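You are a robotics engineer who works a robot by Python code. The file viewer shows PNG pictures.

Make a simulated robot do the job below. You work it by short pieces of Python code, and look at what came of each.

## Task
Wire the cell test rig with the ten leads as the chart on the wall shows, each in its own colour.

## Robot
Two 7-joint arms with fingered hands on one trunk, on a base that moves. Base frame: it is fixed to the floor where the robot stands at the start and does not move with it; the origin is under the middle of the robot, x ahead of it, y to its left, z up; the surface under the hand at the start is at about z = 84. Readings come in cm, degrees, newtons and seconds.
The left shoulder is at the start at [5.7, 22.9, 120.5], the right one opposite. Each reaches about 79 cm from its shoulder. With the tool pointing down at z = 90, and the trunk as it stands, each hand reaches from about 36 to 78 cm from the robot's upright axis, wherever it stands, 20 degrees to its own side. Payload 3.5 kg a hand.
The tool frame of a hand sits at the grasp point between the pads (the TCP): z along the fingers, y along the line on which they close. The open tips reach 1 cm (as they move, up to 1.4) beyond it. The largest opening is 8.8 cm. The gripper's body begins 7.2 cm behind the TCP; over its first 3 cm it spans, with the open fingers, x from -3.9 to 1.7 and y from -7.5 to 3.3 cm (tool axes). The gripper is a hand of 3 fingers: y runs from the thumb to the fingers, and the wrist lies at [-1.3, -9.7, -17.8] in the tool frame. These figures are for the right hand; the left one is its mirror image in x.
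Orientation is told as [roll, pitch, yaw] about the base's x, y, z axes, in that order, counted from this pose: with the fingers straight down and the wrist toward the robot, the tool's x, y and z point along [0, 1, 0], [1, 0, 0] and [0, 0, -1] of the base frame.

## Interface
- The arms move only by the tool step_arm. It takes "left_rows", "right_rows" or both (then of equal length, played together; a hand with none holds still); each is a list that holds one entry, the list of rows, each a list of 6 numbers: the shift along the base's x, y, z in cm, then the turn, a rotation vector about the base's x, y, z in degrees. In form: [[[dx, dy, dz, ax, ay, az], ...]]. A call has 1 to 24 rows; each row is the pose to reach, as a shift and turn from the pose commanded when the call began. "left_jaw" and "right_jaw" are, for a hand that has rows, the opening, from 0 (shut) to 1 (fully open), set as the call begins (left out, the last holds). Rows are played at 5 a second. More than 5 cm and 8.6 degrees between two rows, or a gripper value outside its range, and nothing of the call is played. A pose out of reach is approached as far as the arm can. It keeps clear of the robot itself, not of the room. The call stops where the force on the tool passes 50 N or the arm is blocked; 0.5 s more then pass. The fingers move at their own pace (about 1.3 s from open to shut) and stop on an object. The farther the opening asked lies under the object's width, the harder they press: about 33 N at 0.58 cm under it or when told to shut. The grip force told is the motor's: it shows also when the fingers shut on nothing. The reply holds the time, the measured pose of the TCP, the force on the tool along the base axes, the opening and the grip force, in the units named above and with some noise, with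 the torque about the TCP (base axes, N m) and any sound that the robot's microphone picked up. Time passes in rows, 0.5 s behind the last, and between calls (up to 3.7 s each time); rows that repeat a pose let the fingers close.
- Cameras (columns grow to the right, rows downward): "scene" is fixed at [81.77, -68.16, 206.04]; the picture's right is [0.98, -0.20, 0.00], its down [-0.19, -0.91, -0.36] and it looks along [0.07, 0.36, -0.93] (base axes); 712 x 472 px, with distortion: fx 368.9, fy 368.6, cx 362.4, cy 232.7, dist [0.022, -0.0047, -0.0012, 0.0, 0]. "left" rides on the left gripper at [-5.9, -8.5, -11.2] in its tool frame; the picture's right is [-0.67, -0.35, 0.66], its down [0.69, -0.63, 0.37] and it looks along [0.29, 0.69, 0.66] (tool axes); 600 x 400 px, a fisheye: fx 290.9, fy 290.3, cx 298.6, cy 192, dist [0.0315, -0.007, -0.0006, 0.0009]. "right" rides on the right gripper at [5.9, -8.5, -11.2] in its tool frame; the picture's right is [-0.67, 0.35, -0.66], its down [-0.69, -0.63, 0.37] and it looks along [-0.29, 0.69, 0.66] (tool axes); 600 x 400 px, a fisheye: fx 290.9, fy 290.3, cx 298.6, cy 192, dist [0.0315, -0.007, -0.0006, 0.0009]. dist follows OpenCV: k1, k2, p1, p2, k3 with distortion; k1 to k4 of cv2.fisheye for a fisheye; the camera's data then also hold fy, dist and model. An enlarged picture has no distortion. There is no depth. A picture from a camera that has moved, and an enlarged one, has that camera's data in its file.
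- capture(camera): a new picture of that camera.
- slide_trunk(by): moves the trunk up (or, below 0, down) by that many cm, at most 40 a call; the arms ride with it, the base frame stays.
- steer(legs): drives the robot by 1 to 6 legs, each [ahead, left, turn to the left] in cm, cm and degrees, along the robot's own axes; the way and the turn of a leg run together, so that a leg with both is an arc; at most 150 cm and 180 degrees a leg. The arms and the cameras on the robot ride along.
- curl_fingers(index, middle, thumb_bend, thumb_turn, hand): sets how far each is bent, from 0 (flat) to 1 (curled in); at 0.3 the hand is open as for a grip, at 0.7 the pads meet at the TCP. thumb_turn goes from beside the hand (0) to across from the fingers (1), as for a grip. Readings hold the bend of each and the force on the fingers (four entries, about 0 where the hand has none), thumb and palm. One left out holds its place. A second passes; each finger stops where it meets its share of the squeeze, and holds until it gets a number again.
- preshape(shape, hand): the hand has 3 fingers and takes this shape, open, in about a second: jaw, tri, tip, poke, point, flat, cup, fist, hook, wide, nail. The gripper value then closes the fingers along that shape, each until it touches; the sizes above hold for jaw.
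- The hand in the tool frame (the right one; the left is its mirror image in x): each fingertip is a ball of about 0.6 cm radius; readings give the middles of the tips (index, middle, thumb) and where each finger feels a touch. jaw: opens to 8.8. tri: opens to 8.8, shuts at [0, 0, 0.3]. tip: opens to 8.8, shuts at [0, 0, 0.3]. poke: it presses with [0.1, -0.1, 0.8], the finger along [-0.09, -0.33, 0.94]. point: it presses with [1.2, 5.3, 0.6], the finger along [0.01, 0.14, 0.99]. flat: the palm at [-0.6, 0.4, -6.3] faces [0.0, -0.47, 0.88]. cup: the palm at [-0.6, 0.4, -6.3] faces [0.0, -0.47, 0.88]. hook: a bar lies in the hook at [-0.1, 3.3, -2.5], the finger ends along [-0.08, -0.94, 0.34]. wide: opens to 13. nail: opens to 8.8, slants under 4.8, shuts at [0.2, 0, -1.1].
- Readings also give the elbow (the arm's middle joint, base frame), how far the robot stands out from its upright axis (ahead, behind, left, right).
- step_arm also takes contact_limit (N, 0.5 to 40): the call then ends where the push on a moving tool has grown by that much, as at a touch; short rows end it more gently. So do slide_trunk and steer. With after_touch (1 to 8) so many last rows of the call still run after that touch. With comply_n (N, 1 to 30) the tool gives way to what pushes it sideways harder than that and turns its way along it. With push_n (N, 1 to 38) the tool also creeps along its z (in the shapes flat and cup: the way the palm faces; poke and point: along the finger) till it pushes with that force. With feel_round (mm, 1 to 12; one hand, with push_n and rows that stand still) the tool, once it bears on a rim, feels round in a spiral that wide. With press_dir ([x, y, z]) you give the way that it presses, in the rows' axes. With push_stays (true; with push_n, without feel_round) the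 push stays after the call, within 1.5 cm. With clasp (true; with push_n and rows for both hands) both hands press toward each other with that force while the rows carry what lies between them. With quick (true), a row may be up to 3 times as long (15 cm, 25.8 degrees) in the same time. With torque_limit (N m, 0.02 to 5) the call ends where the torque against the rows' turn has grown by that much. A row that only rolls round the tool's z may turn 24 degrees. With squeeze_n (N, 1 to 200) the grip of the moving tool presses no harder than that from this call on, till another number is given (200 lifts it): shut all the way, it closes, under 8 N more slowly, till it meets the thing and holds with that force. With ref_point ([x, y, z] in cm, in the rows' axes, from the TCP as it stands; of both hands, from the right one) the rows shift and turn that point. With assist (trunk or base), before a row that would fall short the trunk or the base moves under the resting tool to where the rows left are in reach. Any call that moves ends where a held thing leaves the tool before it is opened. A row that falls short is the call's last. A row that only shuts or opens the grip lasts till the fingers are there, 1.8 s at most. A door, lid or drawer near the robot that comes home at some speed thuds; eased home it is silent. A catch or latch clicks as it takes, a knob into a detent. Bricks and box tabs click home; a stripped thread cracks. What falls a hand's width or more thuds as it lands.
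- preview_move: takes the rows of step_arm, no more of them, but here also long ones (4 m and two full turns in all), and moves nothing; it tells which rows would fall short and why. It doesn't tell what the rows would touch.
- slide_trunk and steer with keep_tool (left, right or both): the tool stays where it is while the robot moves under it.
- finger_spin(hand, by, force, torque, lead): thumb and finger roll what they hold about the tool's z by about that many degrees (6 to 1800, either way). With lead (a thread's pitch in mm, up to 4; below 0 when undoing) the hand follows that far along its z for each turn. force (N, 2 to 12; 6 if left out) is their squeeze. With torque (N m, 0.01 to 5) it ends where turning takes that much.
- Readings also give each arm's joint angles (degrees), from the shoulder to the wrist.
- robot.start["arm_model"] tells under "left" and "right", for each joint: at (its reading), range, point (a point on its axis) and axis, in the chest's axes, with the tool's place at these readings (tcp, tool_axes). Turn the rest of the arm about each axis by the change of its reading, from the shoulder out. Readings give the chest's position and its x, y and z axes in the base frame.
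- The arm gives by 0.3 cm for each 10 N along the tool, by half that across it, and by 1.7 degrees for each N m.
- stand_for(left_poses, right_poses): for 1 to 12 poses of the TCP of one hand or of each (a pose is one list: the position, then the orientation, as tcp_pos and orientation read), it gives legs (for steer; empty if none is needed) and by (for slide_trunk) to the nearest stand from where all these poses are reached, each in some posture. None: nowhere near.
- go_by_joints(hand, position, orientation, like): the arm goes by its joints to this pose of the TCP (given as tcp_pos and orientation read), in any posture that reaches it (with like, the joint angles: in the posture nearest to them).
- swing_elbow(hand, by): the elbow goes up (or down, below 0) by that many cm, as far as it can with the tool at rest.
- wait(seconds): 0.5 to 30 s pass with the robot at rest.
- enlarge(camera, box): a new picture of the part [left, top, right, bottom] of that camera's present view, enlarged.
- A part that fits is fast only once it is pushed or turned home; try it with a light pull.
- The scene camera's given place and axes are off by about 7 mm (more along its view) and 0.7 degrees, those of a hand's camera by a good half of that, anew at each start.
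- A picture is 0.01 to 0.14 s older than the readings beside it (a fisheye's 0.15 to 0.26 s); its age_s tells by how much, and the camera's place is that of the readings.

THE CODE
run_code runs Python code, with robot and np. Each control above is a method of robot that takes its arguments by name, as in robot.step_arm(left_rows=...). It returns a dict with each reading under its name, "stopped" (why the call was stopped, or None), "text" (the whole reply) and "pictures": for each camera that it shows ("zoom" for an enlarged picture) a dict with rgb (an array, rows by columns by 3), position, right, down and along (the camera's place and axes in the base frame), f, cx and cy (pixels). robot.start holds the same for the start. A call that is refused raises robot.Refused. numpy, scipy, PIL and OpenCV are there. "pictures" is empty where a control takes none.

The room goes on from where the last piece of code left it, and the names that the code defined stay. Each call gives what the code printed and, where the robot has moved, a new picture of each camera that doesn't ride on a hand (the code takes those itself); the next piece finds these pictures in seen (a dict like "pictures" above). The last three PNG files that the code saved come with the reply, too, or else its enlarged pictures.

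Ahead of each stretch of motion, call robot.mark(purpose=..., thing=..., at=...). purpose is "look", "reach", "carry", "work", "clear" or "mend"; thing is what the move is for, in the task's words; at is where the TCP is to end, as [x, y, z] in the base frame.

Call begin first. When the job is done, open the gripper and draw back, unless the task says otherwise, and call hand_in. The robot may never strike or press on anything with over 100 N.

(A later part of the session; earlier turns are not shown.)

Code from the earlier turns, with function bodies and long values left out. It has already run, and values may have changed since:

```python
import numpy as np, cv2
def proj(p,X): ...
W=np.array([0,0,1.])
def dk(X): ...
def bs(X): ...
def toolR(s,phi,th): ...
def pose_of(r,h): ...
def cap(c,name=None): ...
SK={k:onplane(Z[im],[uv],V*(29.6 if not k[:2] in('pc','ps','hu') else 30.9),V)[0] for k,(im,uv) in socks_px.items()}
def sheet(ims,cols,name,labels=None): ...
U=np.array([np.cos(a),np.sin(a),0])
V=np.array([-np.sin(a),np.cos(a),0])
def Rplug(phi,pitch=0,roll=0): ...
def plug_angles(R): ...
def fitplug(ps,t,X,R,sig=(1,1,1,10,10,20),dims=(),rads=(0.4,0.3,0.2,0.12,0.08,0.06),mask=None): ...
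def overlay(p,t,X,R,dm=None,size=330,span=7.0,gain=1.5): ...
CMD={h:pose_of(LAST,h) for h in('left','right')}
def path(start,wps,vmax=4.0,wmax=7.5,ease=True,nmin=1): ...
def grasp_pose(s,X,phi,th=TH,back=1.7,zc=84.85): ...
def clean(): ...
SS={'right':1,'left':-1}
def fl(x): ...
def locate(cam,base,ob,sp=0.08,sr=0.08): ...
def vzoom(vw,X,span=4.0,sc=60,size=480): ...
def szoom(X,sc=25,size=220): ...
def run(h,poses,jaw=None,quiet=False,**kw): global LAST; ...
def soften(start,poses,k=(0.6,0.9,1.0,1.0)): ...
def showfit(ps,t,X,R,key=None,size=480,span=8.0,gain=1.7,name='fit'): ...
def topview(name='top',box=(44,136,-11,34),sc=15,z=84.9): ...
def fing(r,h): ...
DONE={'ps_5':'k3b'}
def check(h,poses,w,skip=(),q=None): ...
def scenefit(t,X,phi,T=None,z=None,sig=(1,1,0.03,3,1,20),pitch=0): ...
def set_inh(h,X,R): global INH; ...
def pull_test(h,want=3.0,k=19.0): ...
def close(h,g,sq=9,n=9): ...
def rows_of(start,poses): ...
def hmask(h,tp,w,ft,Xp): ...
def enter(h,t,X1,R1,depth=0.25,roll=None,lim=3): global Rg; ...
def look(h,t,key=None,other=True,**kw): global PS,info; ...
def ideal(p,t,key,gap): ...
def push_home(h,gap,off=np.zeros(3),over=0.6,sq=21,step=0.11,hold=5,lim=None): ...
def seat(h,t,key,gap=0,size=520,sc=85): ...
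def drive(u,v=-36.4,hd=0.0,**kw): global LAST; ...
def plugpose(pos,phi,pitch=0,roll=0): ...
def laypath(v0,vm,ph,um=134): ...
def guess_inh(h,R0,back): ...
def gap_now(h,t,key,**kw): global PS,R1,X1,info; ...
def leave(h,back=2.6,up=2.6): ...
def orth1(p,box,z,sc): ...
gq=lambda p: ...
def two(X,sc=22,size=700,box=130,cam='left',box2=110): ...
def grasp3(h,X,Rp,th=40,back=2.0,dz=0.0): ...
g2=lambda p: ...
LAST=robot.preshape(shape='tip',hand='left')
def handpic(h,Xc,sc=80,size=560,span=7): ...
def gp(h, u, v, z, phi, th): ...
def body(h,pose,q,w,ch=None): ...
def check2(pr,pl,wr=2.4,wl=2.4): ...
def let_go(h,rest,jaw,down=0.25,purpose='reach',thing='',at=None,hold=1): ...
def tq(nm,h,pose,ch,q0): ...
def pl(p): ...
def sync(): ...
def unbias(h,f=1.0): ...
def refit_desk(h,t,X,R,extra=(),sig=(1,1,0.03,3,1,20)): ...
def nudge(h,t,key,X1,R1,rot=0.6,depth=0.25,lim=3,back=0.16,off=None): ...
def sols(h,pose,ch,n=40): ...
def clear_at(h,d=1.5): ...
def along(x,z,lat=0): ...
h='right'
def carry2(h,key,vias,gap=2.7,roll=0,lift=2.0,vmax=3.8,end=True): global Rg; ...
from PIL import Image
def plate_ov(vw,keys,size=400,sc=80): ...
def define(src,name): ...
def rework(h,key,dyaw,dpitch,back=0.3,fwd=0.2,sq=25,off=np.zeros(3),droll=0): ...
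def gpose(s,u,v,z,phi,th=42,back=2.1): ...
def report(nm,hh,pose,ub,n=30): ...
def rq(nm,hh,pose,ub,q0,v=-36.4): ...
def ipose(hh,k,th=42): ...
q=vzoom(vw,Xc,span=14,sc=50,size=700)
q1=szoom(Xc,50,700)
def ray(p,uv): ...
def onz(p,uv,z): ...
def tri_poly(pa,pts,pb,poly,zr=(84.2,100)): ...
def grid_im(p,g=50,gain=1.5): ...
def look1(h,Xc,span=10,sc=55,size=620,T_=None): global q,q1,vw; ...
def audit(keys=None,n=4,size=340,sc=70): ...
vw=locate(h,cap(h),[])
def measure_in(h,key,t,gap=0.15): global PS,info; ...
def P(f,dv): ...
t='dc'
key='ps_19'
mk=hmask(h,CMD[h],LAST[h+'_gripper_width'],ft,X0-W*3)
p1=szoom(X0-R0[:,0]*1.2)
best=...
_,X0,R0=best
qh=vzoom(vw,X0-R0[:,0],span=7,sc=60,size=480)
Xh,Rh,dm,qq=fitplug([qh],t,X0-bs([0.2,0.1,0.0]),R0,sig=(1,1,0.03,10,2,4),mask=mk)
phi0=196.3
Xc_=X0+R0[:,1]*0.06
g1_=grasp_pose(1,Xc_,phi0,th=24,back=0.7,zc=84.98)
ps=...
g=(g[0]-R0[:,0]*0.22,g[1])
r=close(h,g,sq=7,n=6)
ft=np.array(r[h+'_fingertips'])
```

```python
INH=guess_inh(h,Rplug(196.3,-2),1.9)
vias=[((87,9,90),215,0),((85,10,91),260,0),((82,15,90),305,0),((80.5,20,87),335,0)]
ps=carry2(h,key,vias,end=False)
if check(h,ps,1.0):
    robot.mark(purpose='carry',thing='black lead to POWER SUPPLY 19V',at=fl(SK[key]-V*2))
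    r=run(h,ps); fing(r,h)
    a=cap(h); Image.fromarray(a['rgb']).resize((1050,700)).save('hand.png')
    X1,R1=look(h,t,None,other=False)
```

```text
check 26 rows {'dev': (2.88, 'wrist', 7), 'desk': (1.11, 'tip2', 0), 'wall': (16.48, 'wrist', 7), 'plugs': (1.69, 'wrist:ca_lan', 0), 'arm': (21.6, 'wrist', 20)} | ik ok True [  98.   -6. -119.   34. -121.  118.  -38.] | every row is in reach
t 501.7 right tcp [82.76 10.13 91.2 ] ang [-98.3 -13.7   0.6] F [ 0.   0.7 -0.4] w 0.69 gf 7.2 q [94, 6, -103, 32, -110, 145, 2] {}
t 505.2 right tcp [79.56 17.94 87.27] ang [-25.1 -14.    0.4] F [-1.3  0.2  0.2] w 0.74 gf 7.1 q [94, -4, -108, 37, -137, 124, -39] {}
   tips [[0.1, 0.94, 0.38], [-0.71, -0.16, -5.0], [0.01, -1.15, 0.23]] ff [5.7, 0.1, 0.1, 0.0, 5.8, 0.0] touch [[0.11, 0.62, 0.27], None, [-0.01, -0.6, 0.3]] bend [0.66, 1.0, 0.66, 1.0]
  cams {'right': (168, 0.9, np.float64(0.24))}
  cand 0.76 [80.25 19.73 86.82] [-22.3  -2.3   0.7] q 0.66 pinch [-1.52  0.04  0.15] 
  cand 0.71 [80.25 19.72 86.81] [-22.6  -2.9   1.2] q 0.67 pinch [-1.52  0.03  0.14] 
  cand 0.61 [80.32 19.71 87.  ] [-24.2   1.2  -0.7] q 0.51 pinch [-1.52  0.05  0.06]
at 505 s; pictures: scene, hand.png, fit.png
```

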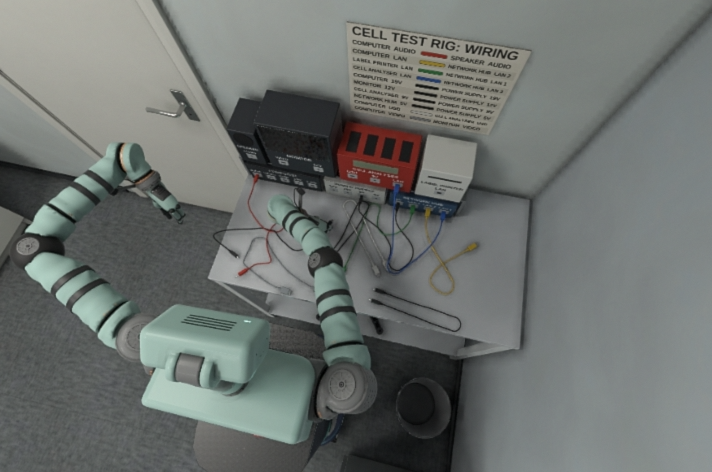

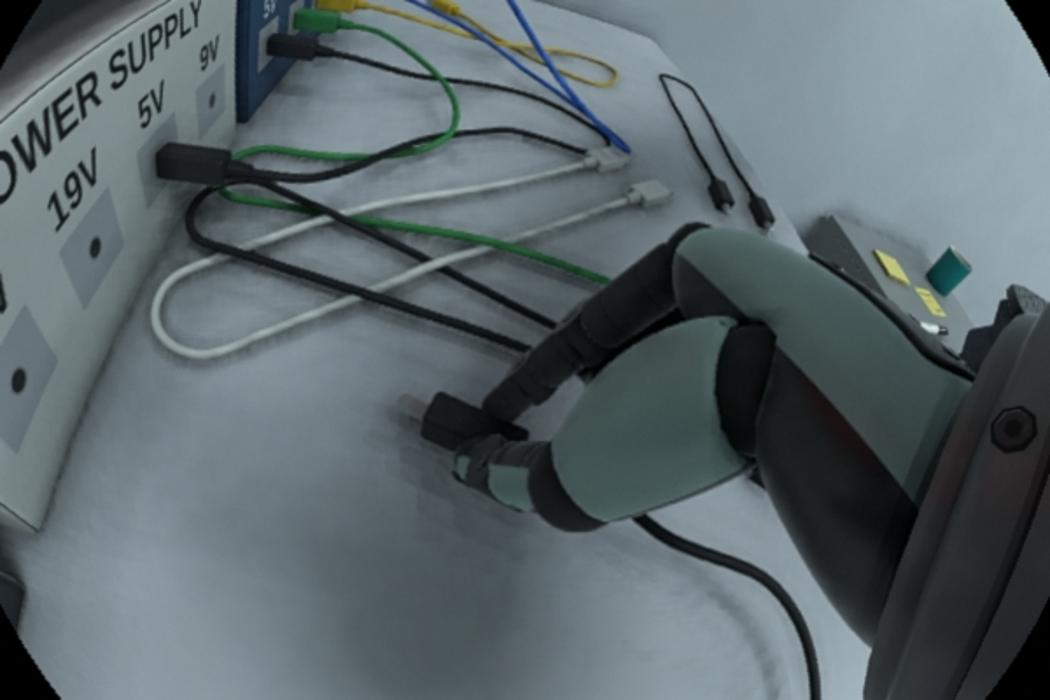

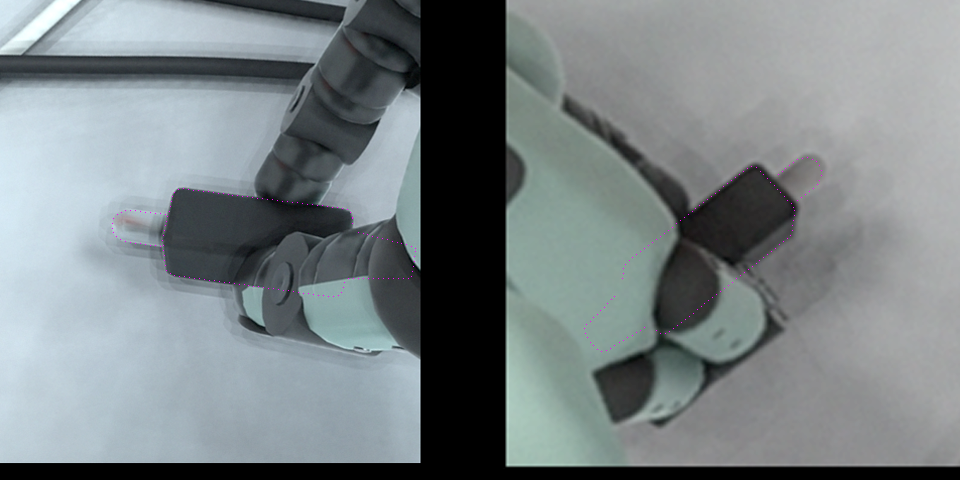

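```python
ft=np.array(LAST[h+'_fingertips']); pcl=(ft[0]+ft[2])/2; c=CMD[h]; pc=dk(c[0]+c[1]@pcl); print(pc)
def pin(u,v,z,phi,th): R=toolR(SS[h],phi,th); return bs([u,v,z])-R@pcl,R
ps=path(c,[pin(79.8,18.2,85.25,-18,26)],vmax=1.0,ease=False)
robot.mark(purpose='work',thing='tilt the black plug in the fingers',at=fl(pin(79.8,18.2,84.8,-15,47)[0]))
r=run(h,ps,quiet=True)
r=run(h,[pin(79.8,18.2,z,-18,26) for z in(85.1,84.98,84.88,84.8,84.72,84.65)],contact_limit=1.5); fing(r,h)
pm=pose_of(r,h); print(dk(pm[0]+pm[1]@pcl), dk(CMD[h][0]+CMD[h][1]@pcl))
```

```text
[79.65 18.34 87.03]
t 507.4 right tcp [79.76 17.81 85.25] ang [-18.4 -13.8   0.2] F [-0.7  0.4  1. ] w 0.73 gf 7.0 q [93, -1, -108, 44, -139, 118, -36] {}
  !! stopped/off stopped in row 5 (right hand): the force on the tool changed by as much as was asked; the commanded pose now lies on the row's line, as far along as the tool got 0.4 0.6
   tips [[0.1, 0.94, 0.38], [-0.71, -0.16, -5.0], [0.11, -1.19, 0.19]] ff [6.0, 0.0, 0.1, 0.1, 6.1, 0.0] touch [[0.09, 0.56, 0.29], None, [0.08, -0.6, 0.28]] bend [0.66, 1.0, 0.66, 1.0]
[79.72 18.01 85.  ] [79.72 18.01 85.  ]
at 507 s; pictures: scene
```

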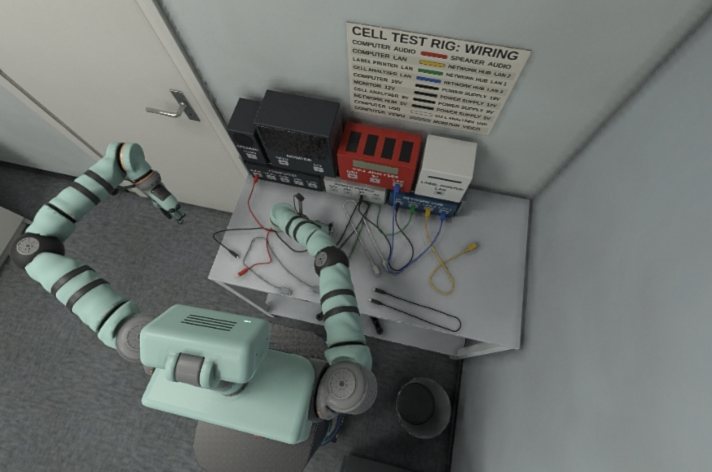

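```python
ps=[pin(79.72,18.01,84.96,-18.3,th) for th in(28,32,36,40,44,47,47.5)]
print(check(h,ps,0.8))
r=run(h,ps); fing(r,h)
INH=guess_inh(h,Rplug(-16,2),1.7)
X1,R1=look(h,t,None,other=False)
```

```text
check 7 rows {'dev': (8.92, 'cam', 0), 'desk': (0.73, 'mpip', 6), 'wall': (22.52, 'cam', 0), 'plugs': (10.86, 'idip:ps_5', 0), 'arm': (21.78, 'wrist', 3)} | ik ok True [  96.   -9. -127.   47. -132.  111.  -11.] | every row is in reach
True
t 509.2 right tcp [79.8  17.66 85.13] ang [-18.3   7.7   0.5] F [-0.4 -0.8  1.2] w 0.73 gf 7.3 q [91, -5, -114, 49, -153, 122, -17] {}
   tips [[0.1, 0.94, 0.38], [-0.71, -0.16, -5.0], [0.11, -1.19, 0.19]] ff [6.2, 0.1, 0.0, 0.0, 5.9, 0.1] touch [[0.17, 0.61, 0.25], None, [0.17, -0.66, 0.34]] bend [0.66, 1.0, 0.66, 1.0]
  cams {'right': (170, 0.9, np.float64(0.11))}
  cand 0.64 [80.27 19.74 84.93] [-16.9   3.3  -0.3] q 0.8 pinch [-1.79  0.04  0.18] 
  cand 0.61 [80.27 19.74 84.93] [-17.    3.2  -0.4] q 0.81 pinch [-1.79  0.04  0.18] 
  cand 0.52 [80.45 19.75 84.69] [-24.5  -8.5  -1.3] q 0.43 pinch [-1.9  -0.03  0.04]
at 509 s; pictures: scene, fit.png
```

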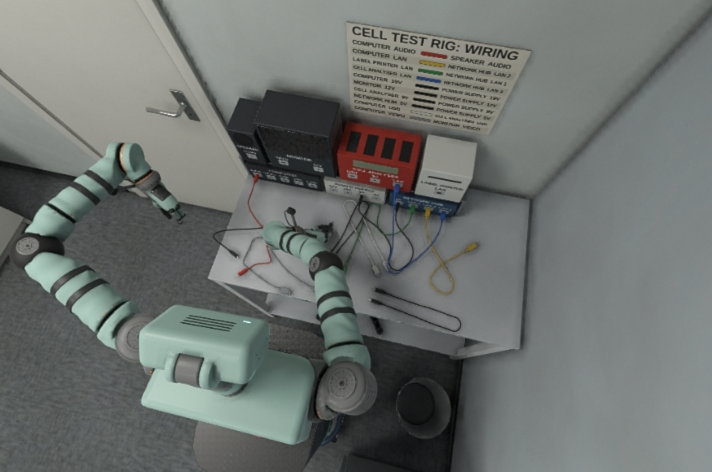

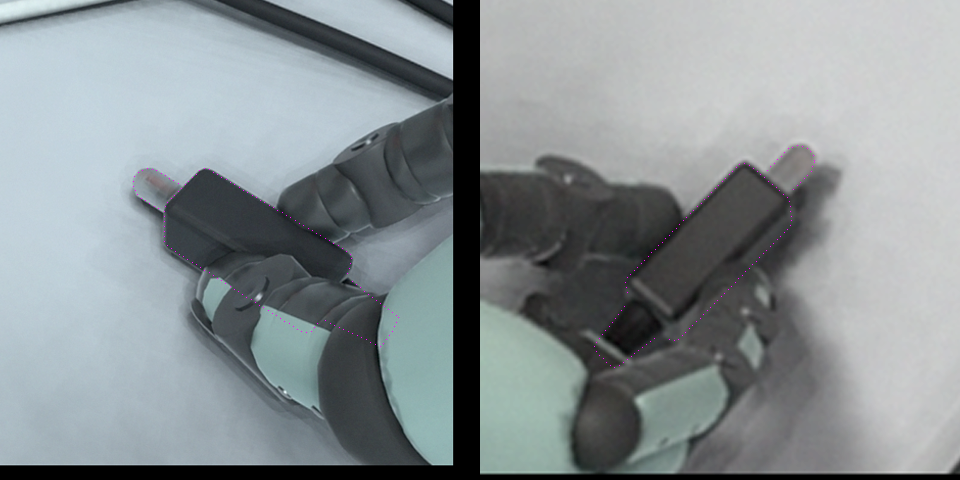

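```python
set_inh(h,X1,R1)
ps=carry2(h,key,[((82.5,25.5,88),-4,0)],gap=2.3,lift=1.2,vmax=2.8)
if check(h,ps,0.8):
    robot.mark(purpose='carry',thing='black lead to POWER SUPPLY 19V',at=fl(ps[-1][0]))
    r=run(h,ps,jaw=0,squeeze_n=10); fing(r,h)
    X1,R1=look(h,t,key,other=False)
```

```text
check 12 rows {'dev': (3.51, 'ttip', 11), 'desk': (0.73, 'mpip', 0), 'wall': (17.11, 'ttip', 11), 'plugs': (1.75, 'idip:ps_5', 11), 'arm': (21.35, 'wrist', 3)} | ik ok True [  99.    4. -126.   52. -134.   90.  -19.] | every row is in reach
t 511.9 right tcp [83.47 27.13 88.61] ang [-1.3  4.2  1. ] F [-1.2 -0.5  0. ] w 0.78 gf 9.9 q [95, 9, -114, 55, -149, 99, -23] {}
   tips [[0.13, 0.88, 0.34], [-0.71, -0.16, -5.0], [0.17, -1.11, 0.34]] ff [8.9, 0.0, 0.1, 0.0, 8.9, 0.0] touch [[0.06, 0.46, 0.33], None, [0.07, -0.74, 0.23]] bend [0.68, 1.0, 0.67, 1.0]
  cams {'right': (157, 0.9, np.float64(0.2))}
  cand 0.64 [-0.   -2.25  0.2 ] [-2.9  6.1  6.2] q 0.65 pinch [-1.76 -0.04  0.16] 
  cand 0.61 [-0.01 -2.26  0.22] [-2.8  6.5  6.6] q 0.65 pinch [-1.76 -0.04  0.16] 
  cand 0.59 [ 0.01 -2.25  0.18] [-3.1  5.6  4.8] q 0.64 pinch [-1.77 -0.04  0.17]
at 512 s; pictures: scene, fit.png
```

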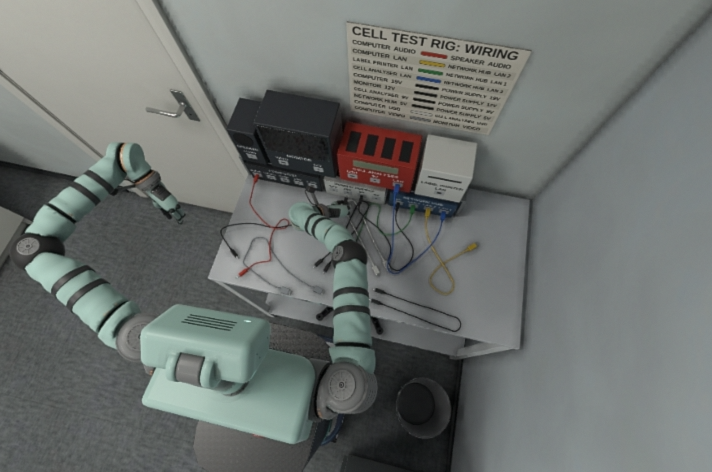

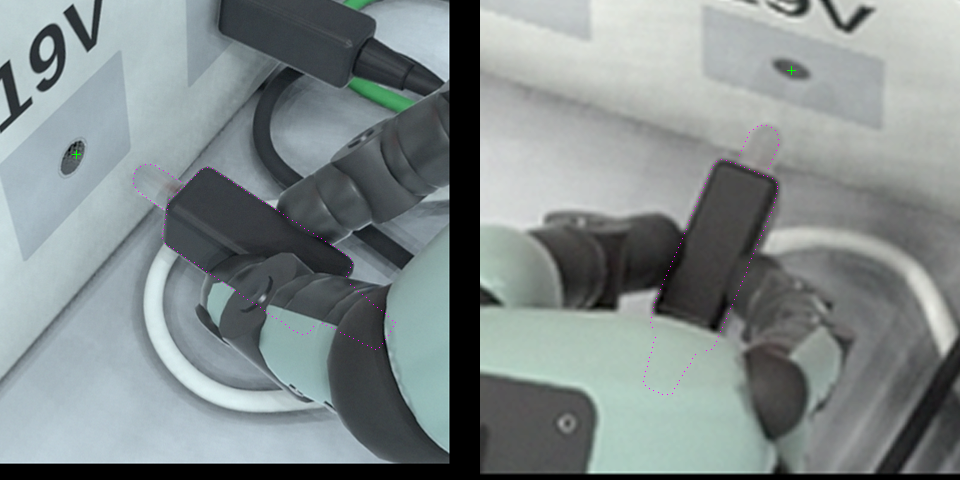

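```python
r=enter(h,t,X1,R1)
gp_=gap_now(h,t,key); print(gp_); clear_at(h,1.2)
```

```text
t 515.2 right tcp [83.77 28.63 88.55] ang [ 1.6 -1.7  1.2] F [-0.2 -1.7  0.7] w 0.87 gf 9.8 q [94, 9, -112, 49, -144, 94, -33] {}
   tips [[0.13, 0.88, 0.34], [-0.71, -0.16, -5.0], [-0.05, -0.97, 0.2]] ff [9.3, 0.0, 0.0, 0.0, 9.3, 0.0] touch [[0.11, 0.64, 0.37], None, [-0.12, -0.6, 0.24]] bend [0.67, 1.0, 0.66, 1.0]
  cams {'right': (172, 1.0, np.float64(0.15))}
  cand 0.78 [ 0.02 -0.86  0.05] [ 3.  -0.8  5.9] q 0.72 pinch [-1.74 -0.02  0.07] 
  cand 0.63 [ 0.02 -0.86  0.04] [ 2.6 -1.3  6.2] q 0.73 pinch [-1.73 -0.03  0.06] 
  tip offset [-0.02  0.09  0.02]
0.8589473331153001
  clear [('itip', np.float64(0.7)), ('ttip', np.float64(0.79)), ('idip', np.float64(1.14)), ('tip2', np.float64(1.36))] (1.1, 'mpip:ps_5', 0)
at 515 s; pictures: scene, fit.png
```

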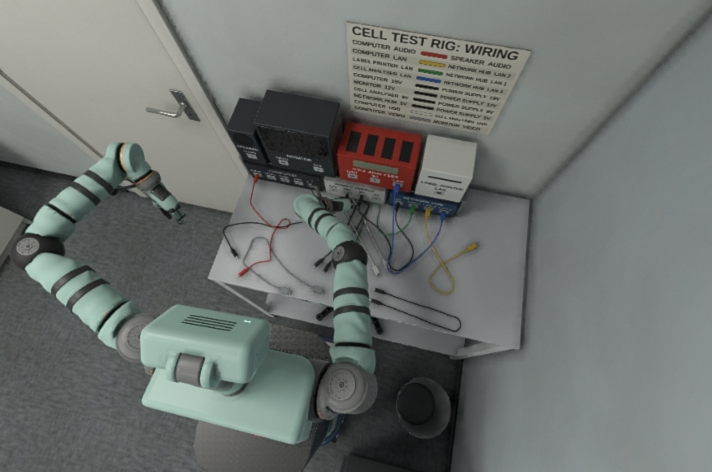

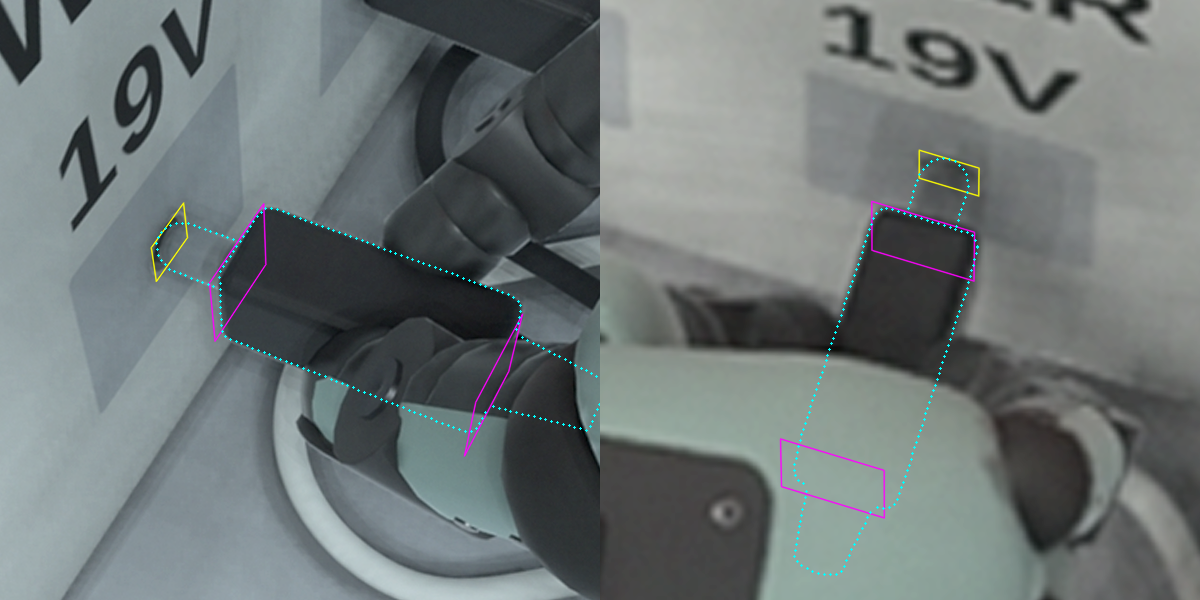

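```python
r=push_home(h,0.86,off=-U*0.08-W*0.04,over=0.55,sq=20)
if r.get('heard'): r=pull_test(h,want=2.0,k=19)
seat(h,t,key)
```

```text
t 519.2 right tcp [83.6  29.52 88.57] ang [ 1.7 -1.9  1.2] F [ -0.  -13.7   0.4] w 0.62 gf 20.0 q [93, 6, -111, 42, -143, 92, -37] {'heard': 'snap'}
   tips [[0.13, 0.88, 0.34], [-0.71, -0.16, -5.0], [-0.13, -0.86, 0.15]] ff [18.6, 0.0, 0.1, 0.1, 19.6, 0.1] touch [[0.04, 0.66, 0.28], None, [-0.05, -0.46, 0.13]] bend [0.66, 1.0, 0.67, 1.0]
   mean [ -0.37 -13.89   0.54]
t 520.5 right tcp [83.61 29.38 88.58] ang [ 1.8 -1.7  1.3] F [-1.1 -1.3  0. ] w 0.62 gf 19.9 q [94, 7, -112, 45, -144, 93, -35] {}
   pull 0.84 [-0.56 -0.66  0.25]
  cam 177 0.99 [-0.15 -0.15  0.1   0.04 -0.05 -0.01]
at 521 s; pictures: scene, fit.png
```

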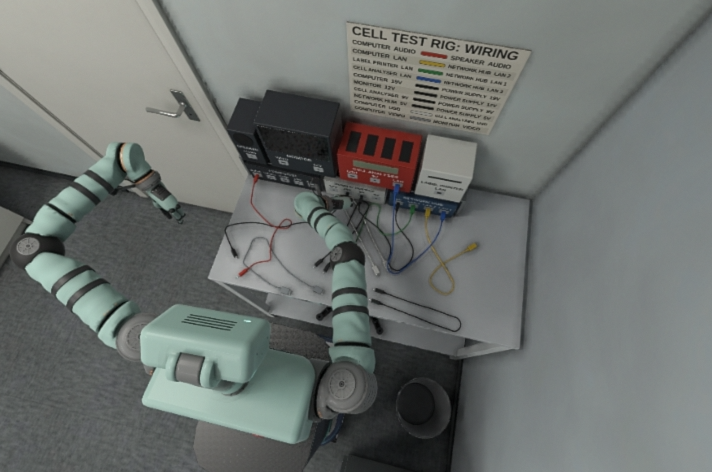

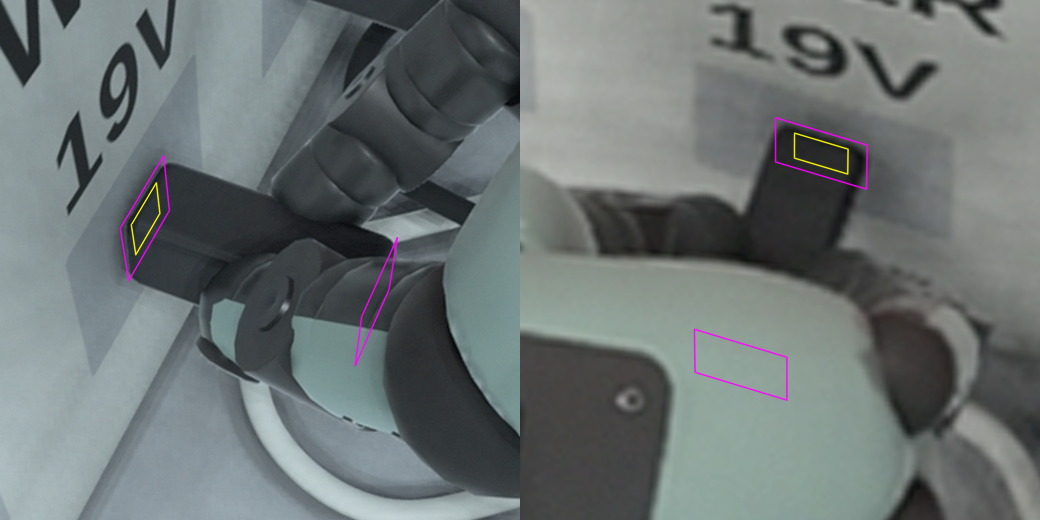

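```python
c=CMD[h]; r=run(h,[(c[0]-V*d,c[1]) for d in(0.12,0.18,0.18)]); print(dk(r[h+'_mean force']))
DONE['ps_19']='K1b'
T=topview(box=(38,130,-11,34))
```

```text
t 521.3 right tcp [83.73 29.41 88.48] ang [ 1.9 -1.6  1.2] F [-0.6  3.6  0. ] w 0.61 gf 20.3 q [94, 8, -112, 46, -144, 93, -34] {}
Traceback (most recent call last):
  File "code249", line 1, in <module>
    c=CMD[h]; r=run(h,[(c[0]-V*d,c[1]) for d in(0.12,0.18,0.18)]); print(dk(r[h+'_mean force']))
                                                                            ~^^^^^^^^^^^^^^^^^
KeyError: 'right_mean force'
at 521 s; pictures: scene
```

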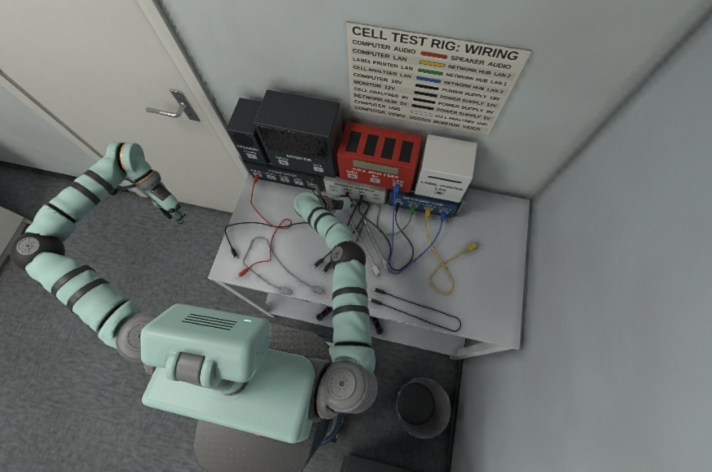

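```python
DONE['ps_19']='K1b'
seat(h,t,key)
T=topview(box=(38,130,-11,34))
for k in['ps_12']:
    pz=ipose('right',k,th=40); print(robot.preview_move(right_rows=[rows_of(CMD[h],[(CMD[h][0]-V*4,CMD[h][1]),pz])])['text'][:500])
```

```text
cam 170 0.95 [-0.15 -0.17  0.14 -0.01 -0.03  0.02]
right hand would fall short: row 2 (row 2: the arm is stretched; short by 0.9 cm and 0.0 degrees; the last pose is in reach with the trunk moved by -10.0 cm; with assist the robot looks for a place from which the rows are in reach)
right fingertips at the last pose, as now bent (base frame): [[84.4, -6.4, 88.2], [81.8, -9.6, 91.7], [82.8, -5.6, 88.4]]
at 521 s; pictures: scene, fit.png, top.png
```

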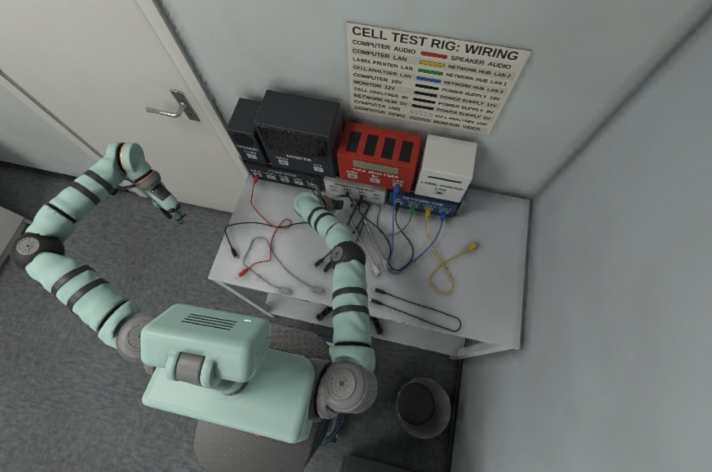

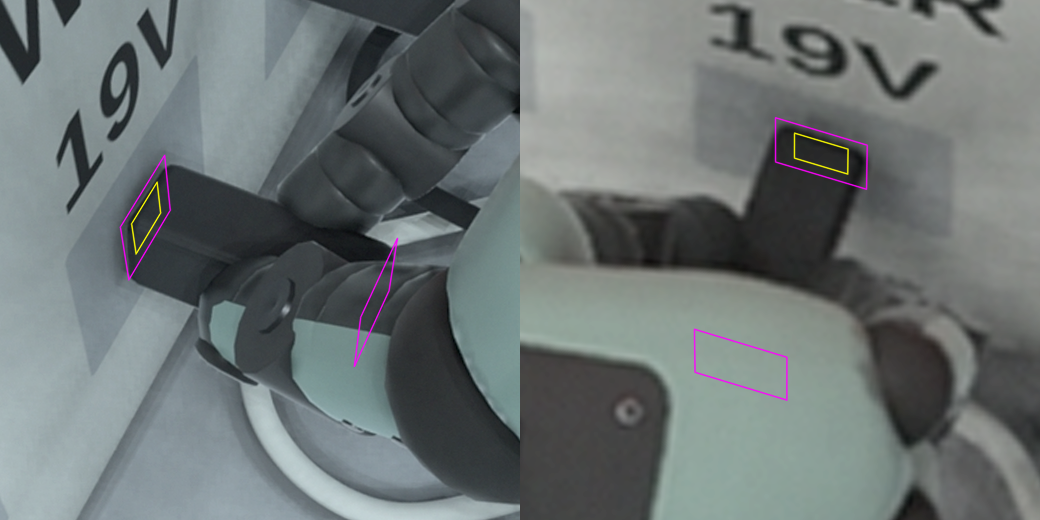

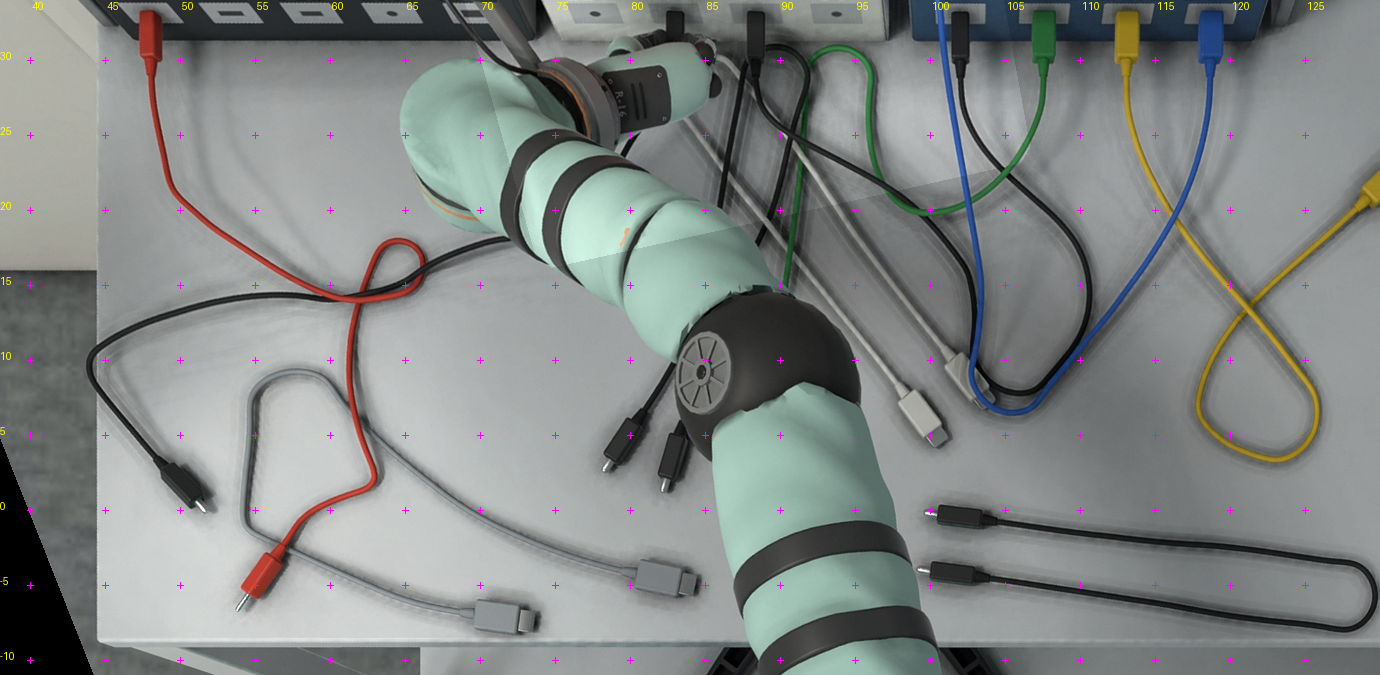

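```python
lv=leave(h); t='dc'; key='ps_12'
X0,R0,p1=scenefit(t,bs([78.7,3.4,0]),145)
ps=lv+path(lv[-1],[gp(h,86,17,97,-25,40)],ease=False); ps=soften(CMD[h],ps,k=(0.7,1))
if check(h,ps,2.2,skip=('ps_19',)):
    robot.mark(purpose='clear',thing='black plug in POWER SUPPLY 19V',at=fl(ps[-1][0]))
    r=run(h,ps,jaw=2.2)
    phi0=plug_angles(R0)[0]; g=grasp_pose(1,X0,phi0,th=44,back=1.95,zc=84.88)
    robot.mark(purpose='reach',thing='black lead for 12V, first plug',at=fl(g[0]))
    r=drive(71.3,-36.5); sync()
    hov=(g[0]+W*2.2,g[1])
    ps=path(CMD[h],[gp(h,80,8,97,-85,38),gp(h,80,4,94,-150,40),(g[0]+W*5,toolR(1,phi0+15,44)),hov]); ps=soften(CMD[h],ps,k=(0.7,1,1))
    print(check(h,ps,2.0)); showfit([p1],t,X0,R0)
```

```text
scene fit [78.7   3.42 84.76] [146.4  -0.    1.7] 0.82
  check 10 rows {'dev': (1.49, 'itip', 1), 'desk': (4.28, 'tip2', 1), 'wall': (15.09, 'itip', 1), 'plugs': (1.03, 'idip:ps_5', 0), 'arm': (23.77, 'wrist', 9)} | ik ok True [ 116.   12. -122.   76. -119.  114.  -12.] | every row is in reach
t 524.5 right tcp [85.81 17.11 97.29] ang [-24.9   0.1   0.6] F [-0.3  0.1  0.2] w 2.18 gf 0.1 q [112, 15, -115, 76, -131, 122, -16] {}
base [ 70.76 -36.52   0.02] None None None {'left': np.float64(0.44), 'right': np.float64(0.15)}
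  check 29 rows {'dev': (6.55, 'wrist', 15), 'desk': (2.95, 'tip2', 27), 'wall': (20.15, 'wrist', 15), 'plugs': (8.29, 'wrist:ca_lan', 22), 'arm': (22.66, 'wrist', 2)} | ik ok True [ 66.  56. -84.  90. -48.  49. 132.] | every row is in reach
True
at 526 s; pictures: scene, fit.png
```

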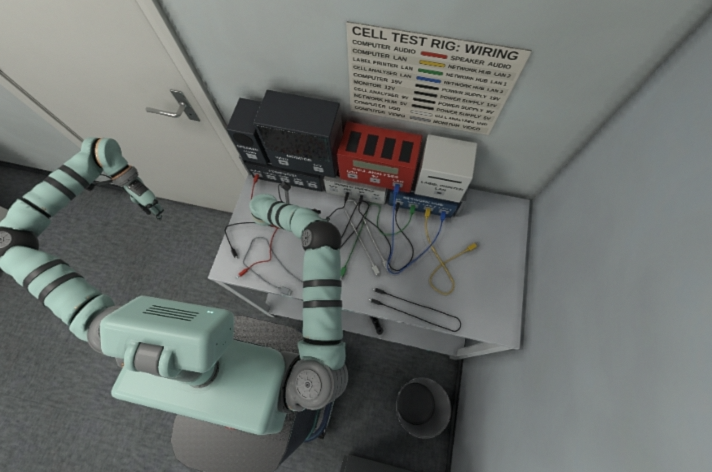

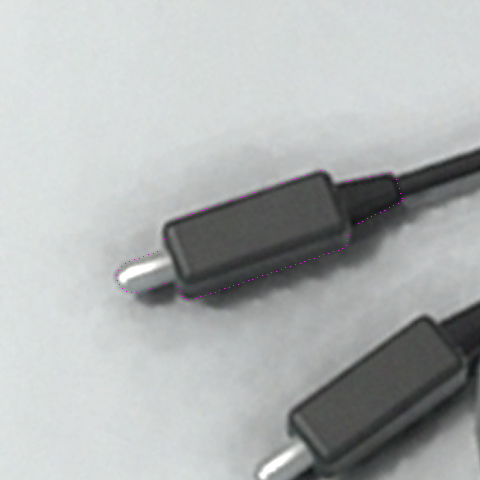

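```python
r=run(h,ps,jaw=1.95)
look1(h,X0-R0[:,0]*1.5,span=8,sc=70,size=600)
```

```text
t 530.2 right tcp [80.08  4.91 95.5 ] ang [-130.2   -0.4   -0.1] F [-0.8 -0.2  1.2] w 1.87 gf 0.1 q [88, 26, -87, 59, -101, 140, 51] {}
t 533.9 right tcp [80.13  5.36 87.43] ang [146.6   4.2   0.4] F [-0.6  0.1  0.5] w 1.87 gf 0.1 q [42, 45, -44, 89, -93, 75, 145] {}
at 534 s; pictures: scene, fit.png
```

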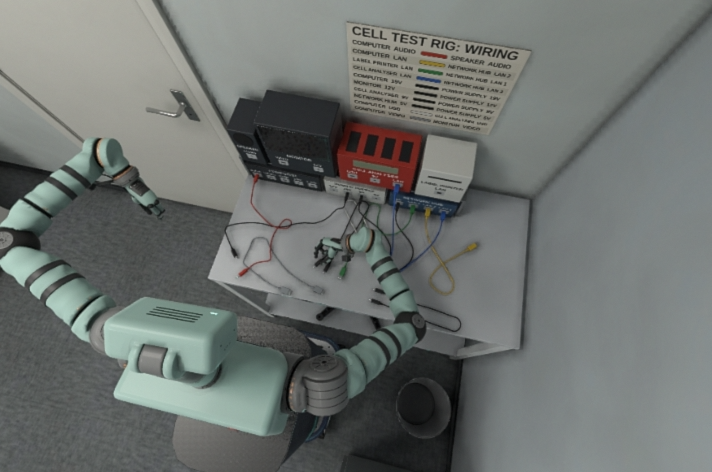

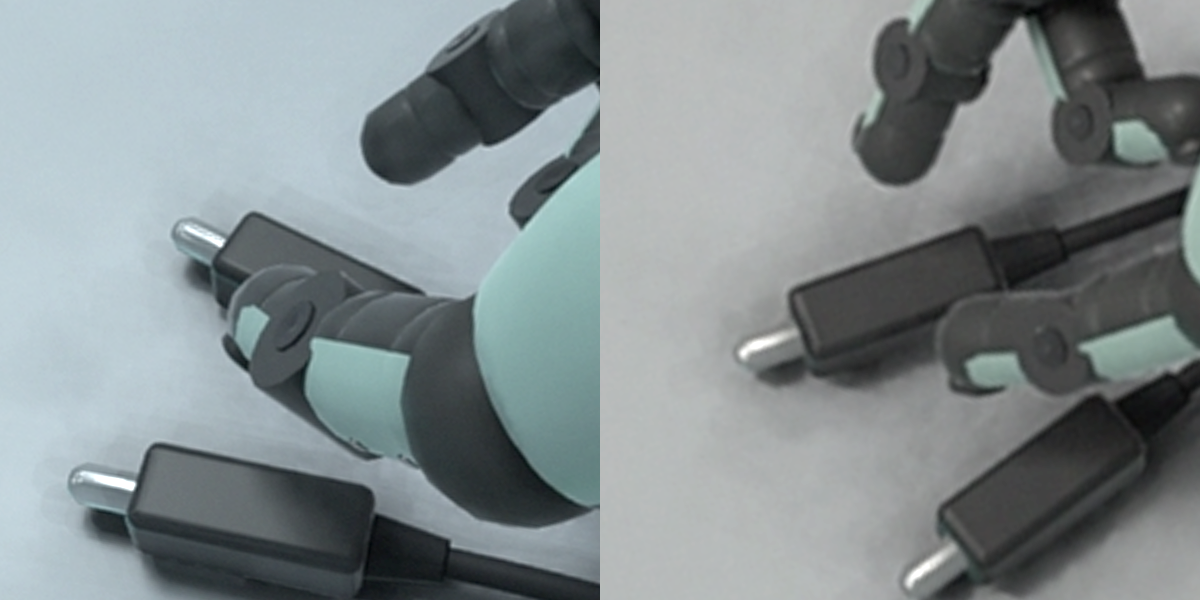

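```python
def tips_w(h):
    p,R=pose_of(LAST,h); ft=np.array(LAST[h+'_fingertips']); return p+ft[[0,2]]@R.T
def draw_ball(im,p,X,r=0.6,col=(0,255,255)):
    uv=proj(p,X)[0]; rr=p['f']*r/np.linalg.norm(X-p['position'])
    for a in np.arange(0,360,15): cv2.circle(im,(int(round(uv[0]+rr*np.cos(np.radians(a)))),int(round(uv[1]+rr*np.sin(np.radians(a))))),1,col,-1)
def look1(h,Xc,span=8,sc=70,size=600,tgt=None):
    global q,q1,vw
    vw=locate(h,cap(h),[]); q=vzoom(vw,Xc,span=span,sc=sc,size=size); q1=szoom(Xc,sc,size); a,b=np.array(gq(q)).copy(),np.array(gq(q1)).copy()
    for X in tips_w(h): draw_ball(b,q1,X)
    sheet([a,b],2,'fit'); clean()
look1(h,X0-R0[:,0]*1.5); print(dk(LAST[h+'_elbow']))
```

```text
[112.14 -12.52 102.1 ]
at 534 s; pictures: fit.png
```

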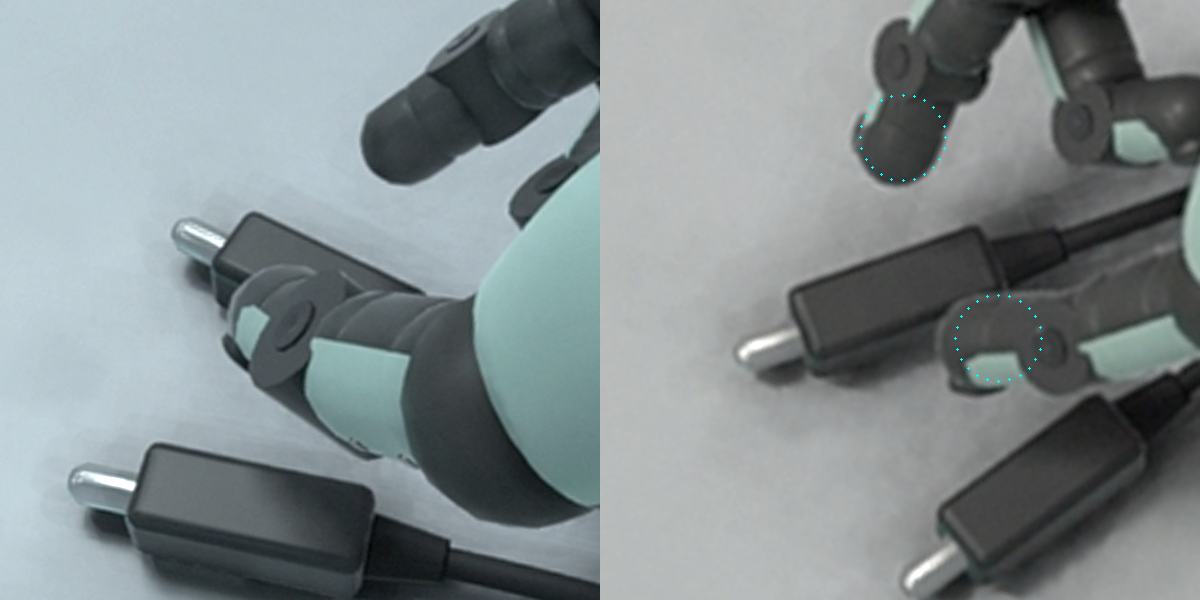

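```python
g=grasp_pose(1,X0,phi0,th=44,back=2.1,zc=84.88); unbias(h,0.7)
r=run(h,[(g[0]+W*1.3,g[1]),(g[0]+W*0.55,g[1]),(g[0]+W*0.15,g[1]),g]); r=close(h,g,sq=9,n=6)
ft=np.array(r[h+'_fingertips']); print('tipdist',np.linalg.norm(ft[0]-ft[2]))
INH=guess_inh(h,R0,1.95); look1(h,X0-R0[:,0]*1.5)
```

```text
t 535.0 right tcp [80.14  5.32 85.01] ang [146.5   4.2   0.3] F [-0.3  0.4  0.9] w 1.87 gf 0.1 q [41, 44, -45, 86, -93, 74, 142] {}
t 537.0 right tcp [80.13  5.33 85.02] ang [146.4   4.2   0.3] F [-0.8  0.3  0.3] w 0.84 gf 4.2 q [41, 44, -45, 86, -93, 74, 142] {}
   tips [[0.03, 0.92, 0.39], [-0.67, -0.31, -4.63], [0.0, -1.21, 0.17]] ff [3.4, 0.0, 0.0, 0.0, 3.7, 0.0] touch [[0.04, 0.49, 0.32], None, [0.0, -0.83, 0.28]] bend [0.66, 0.98, 0.65, 1.0]
tipdist 2.1415415008820164
at 537 s; pictures: scene, fit.png
```

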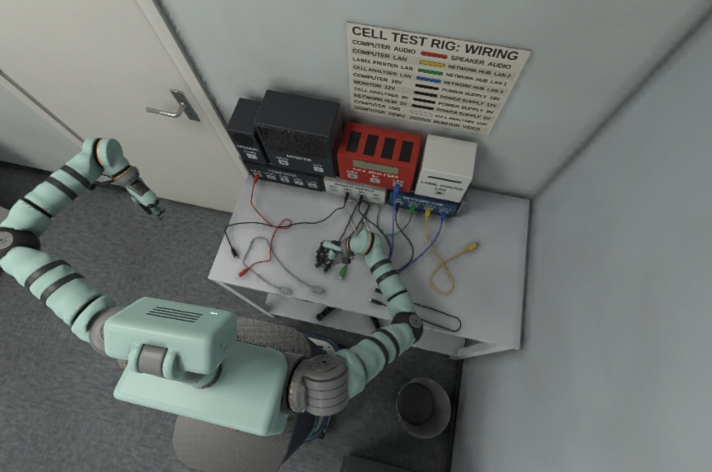

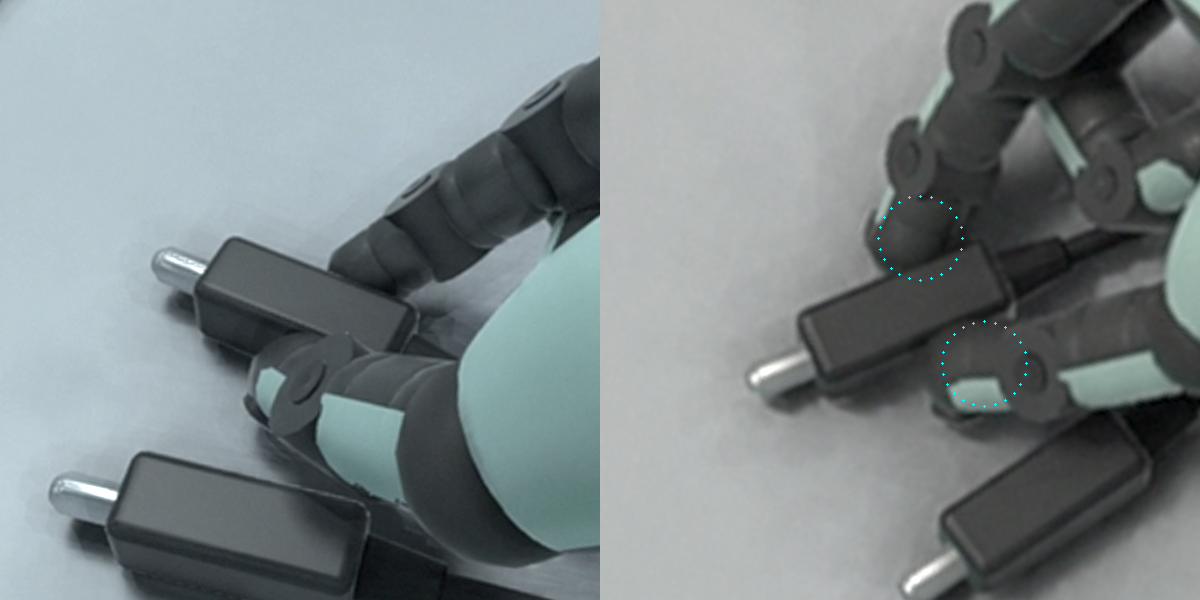

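```python
r=run(h,[g]*2,jaw=0,squeeze_n=9,quiet=True); fing(r,h); INH=guess_inh(h,R0,1.95)
vias=[((79,4,89.5),170,0),((82,5.5,91),215,0),((82,7,91.5),260,0),((79,13,91),305,0),((78,22,89.5),348,0)]
ps=carry2(h,key,vias,gap=2.3)[1:]
if check(h,ps,0.8):
    robot.mark(purpose='carry',thing='black lead to POWER SUPPLY 12V',at=fl(ps[-1][0]))
    r=run(h,ps); fing(r,h)
    T=topview(box=(50,110,-11,34),sc=18)
    X1,R1=look(h,t,key,other=False)
```

```text
tips [[0.03, 0.92, 0.39], [-0.67, -0.31, -4.63], [0.0, -1.21, 0.17]] ff [3.6, 0.0, 0.0, 0.1, 3.7, 0.0] touch [[-0.03, 0.52, 0.3], None, [-0.04, -0.79, 0.29]] bend [0.66, 0.98, 0.65, 1.0]
  check 35 rows {'dev': (2.77, 'wrist', 12), 'desk': (0.85, 'tip2', 0), 'wall': (16.37, 'wrist', 12), 'plugs': (1.71, 'idip:ps_19', 34), 'arm': (20.98, 'wrist', 24)} | ik ok False [ 100.    6. -127.   56. -135.   90.  -18.] | every row is in reach
t 541.7 right tcp [79.83  7.46 91.74] ang [-101.5    4.2   -1.7] F [-0.2 -0.1 -0.6] w 0.87 gf 3.9 q [97, -1, -133, 30, -99, 158, -7] {}
t 545.6 right tcp [78.62 26.91 88.37] ang [ 0.2  4.  -1.6] F [-0.8  0.2 -0.8] w 0.87 gf 3.8 q [97, 9, -119, 58, -146, 97, -22] {}
   tips [[0.07, 0.85, 0.31], [-0.77, -0.34, -4.67], [-0.06, -1.14, 0.24]] ff [4.0, 0.0, 0.0, 0.0, 3.8, 0.0] touch [[0.15, 0.54, 0.34], None, [-0.03, -0.65, 0.3]] bend [0.67, 0.99, 0.65, 1.0]
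  cams {'right': (185, 0.9, np.float64(0.29))}
  cand 0.65 [ 0.09 -2.28  0.11] [ 1.6  4.4 -0.6] q 0.69 pinch [-1.97  0.15  0.09] 
  cand 0.65 [ 0.07 -2.29  0.15] [2.  5.3 2.8] q 0.69 pinch [-1.97  0.14  0.07] 
  cand 0.59 [ 0.05 -2.3   0.18] [2.5 6.1 4. ] q 0.64 pinch [-1.96  0.14  0.07]
at 546 s; pictures: scene, top.png, fit.png
```

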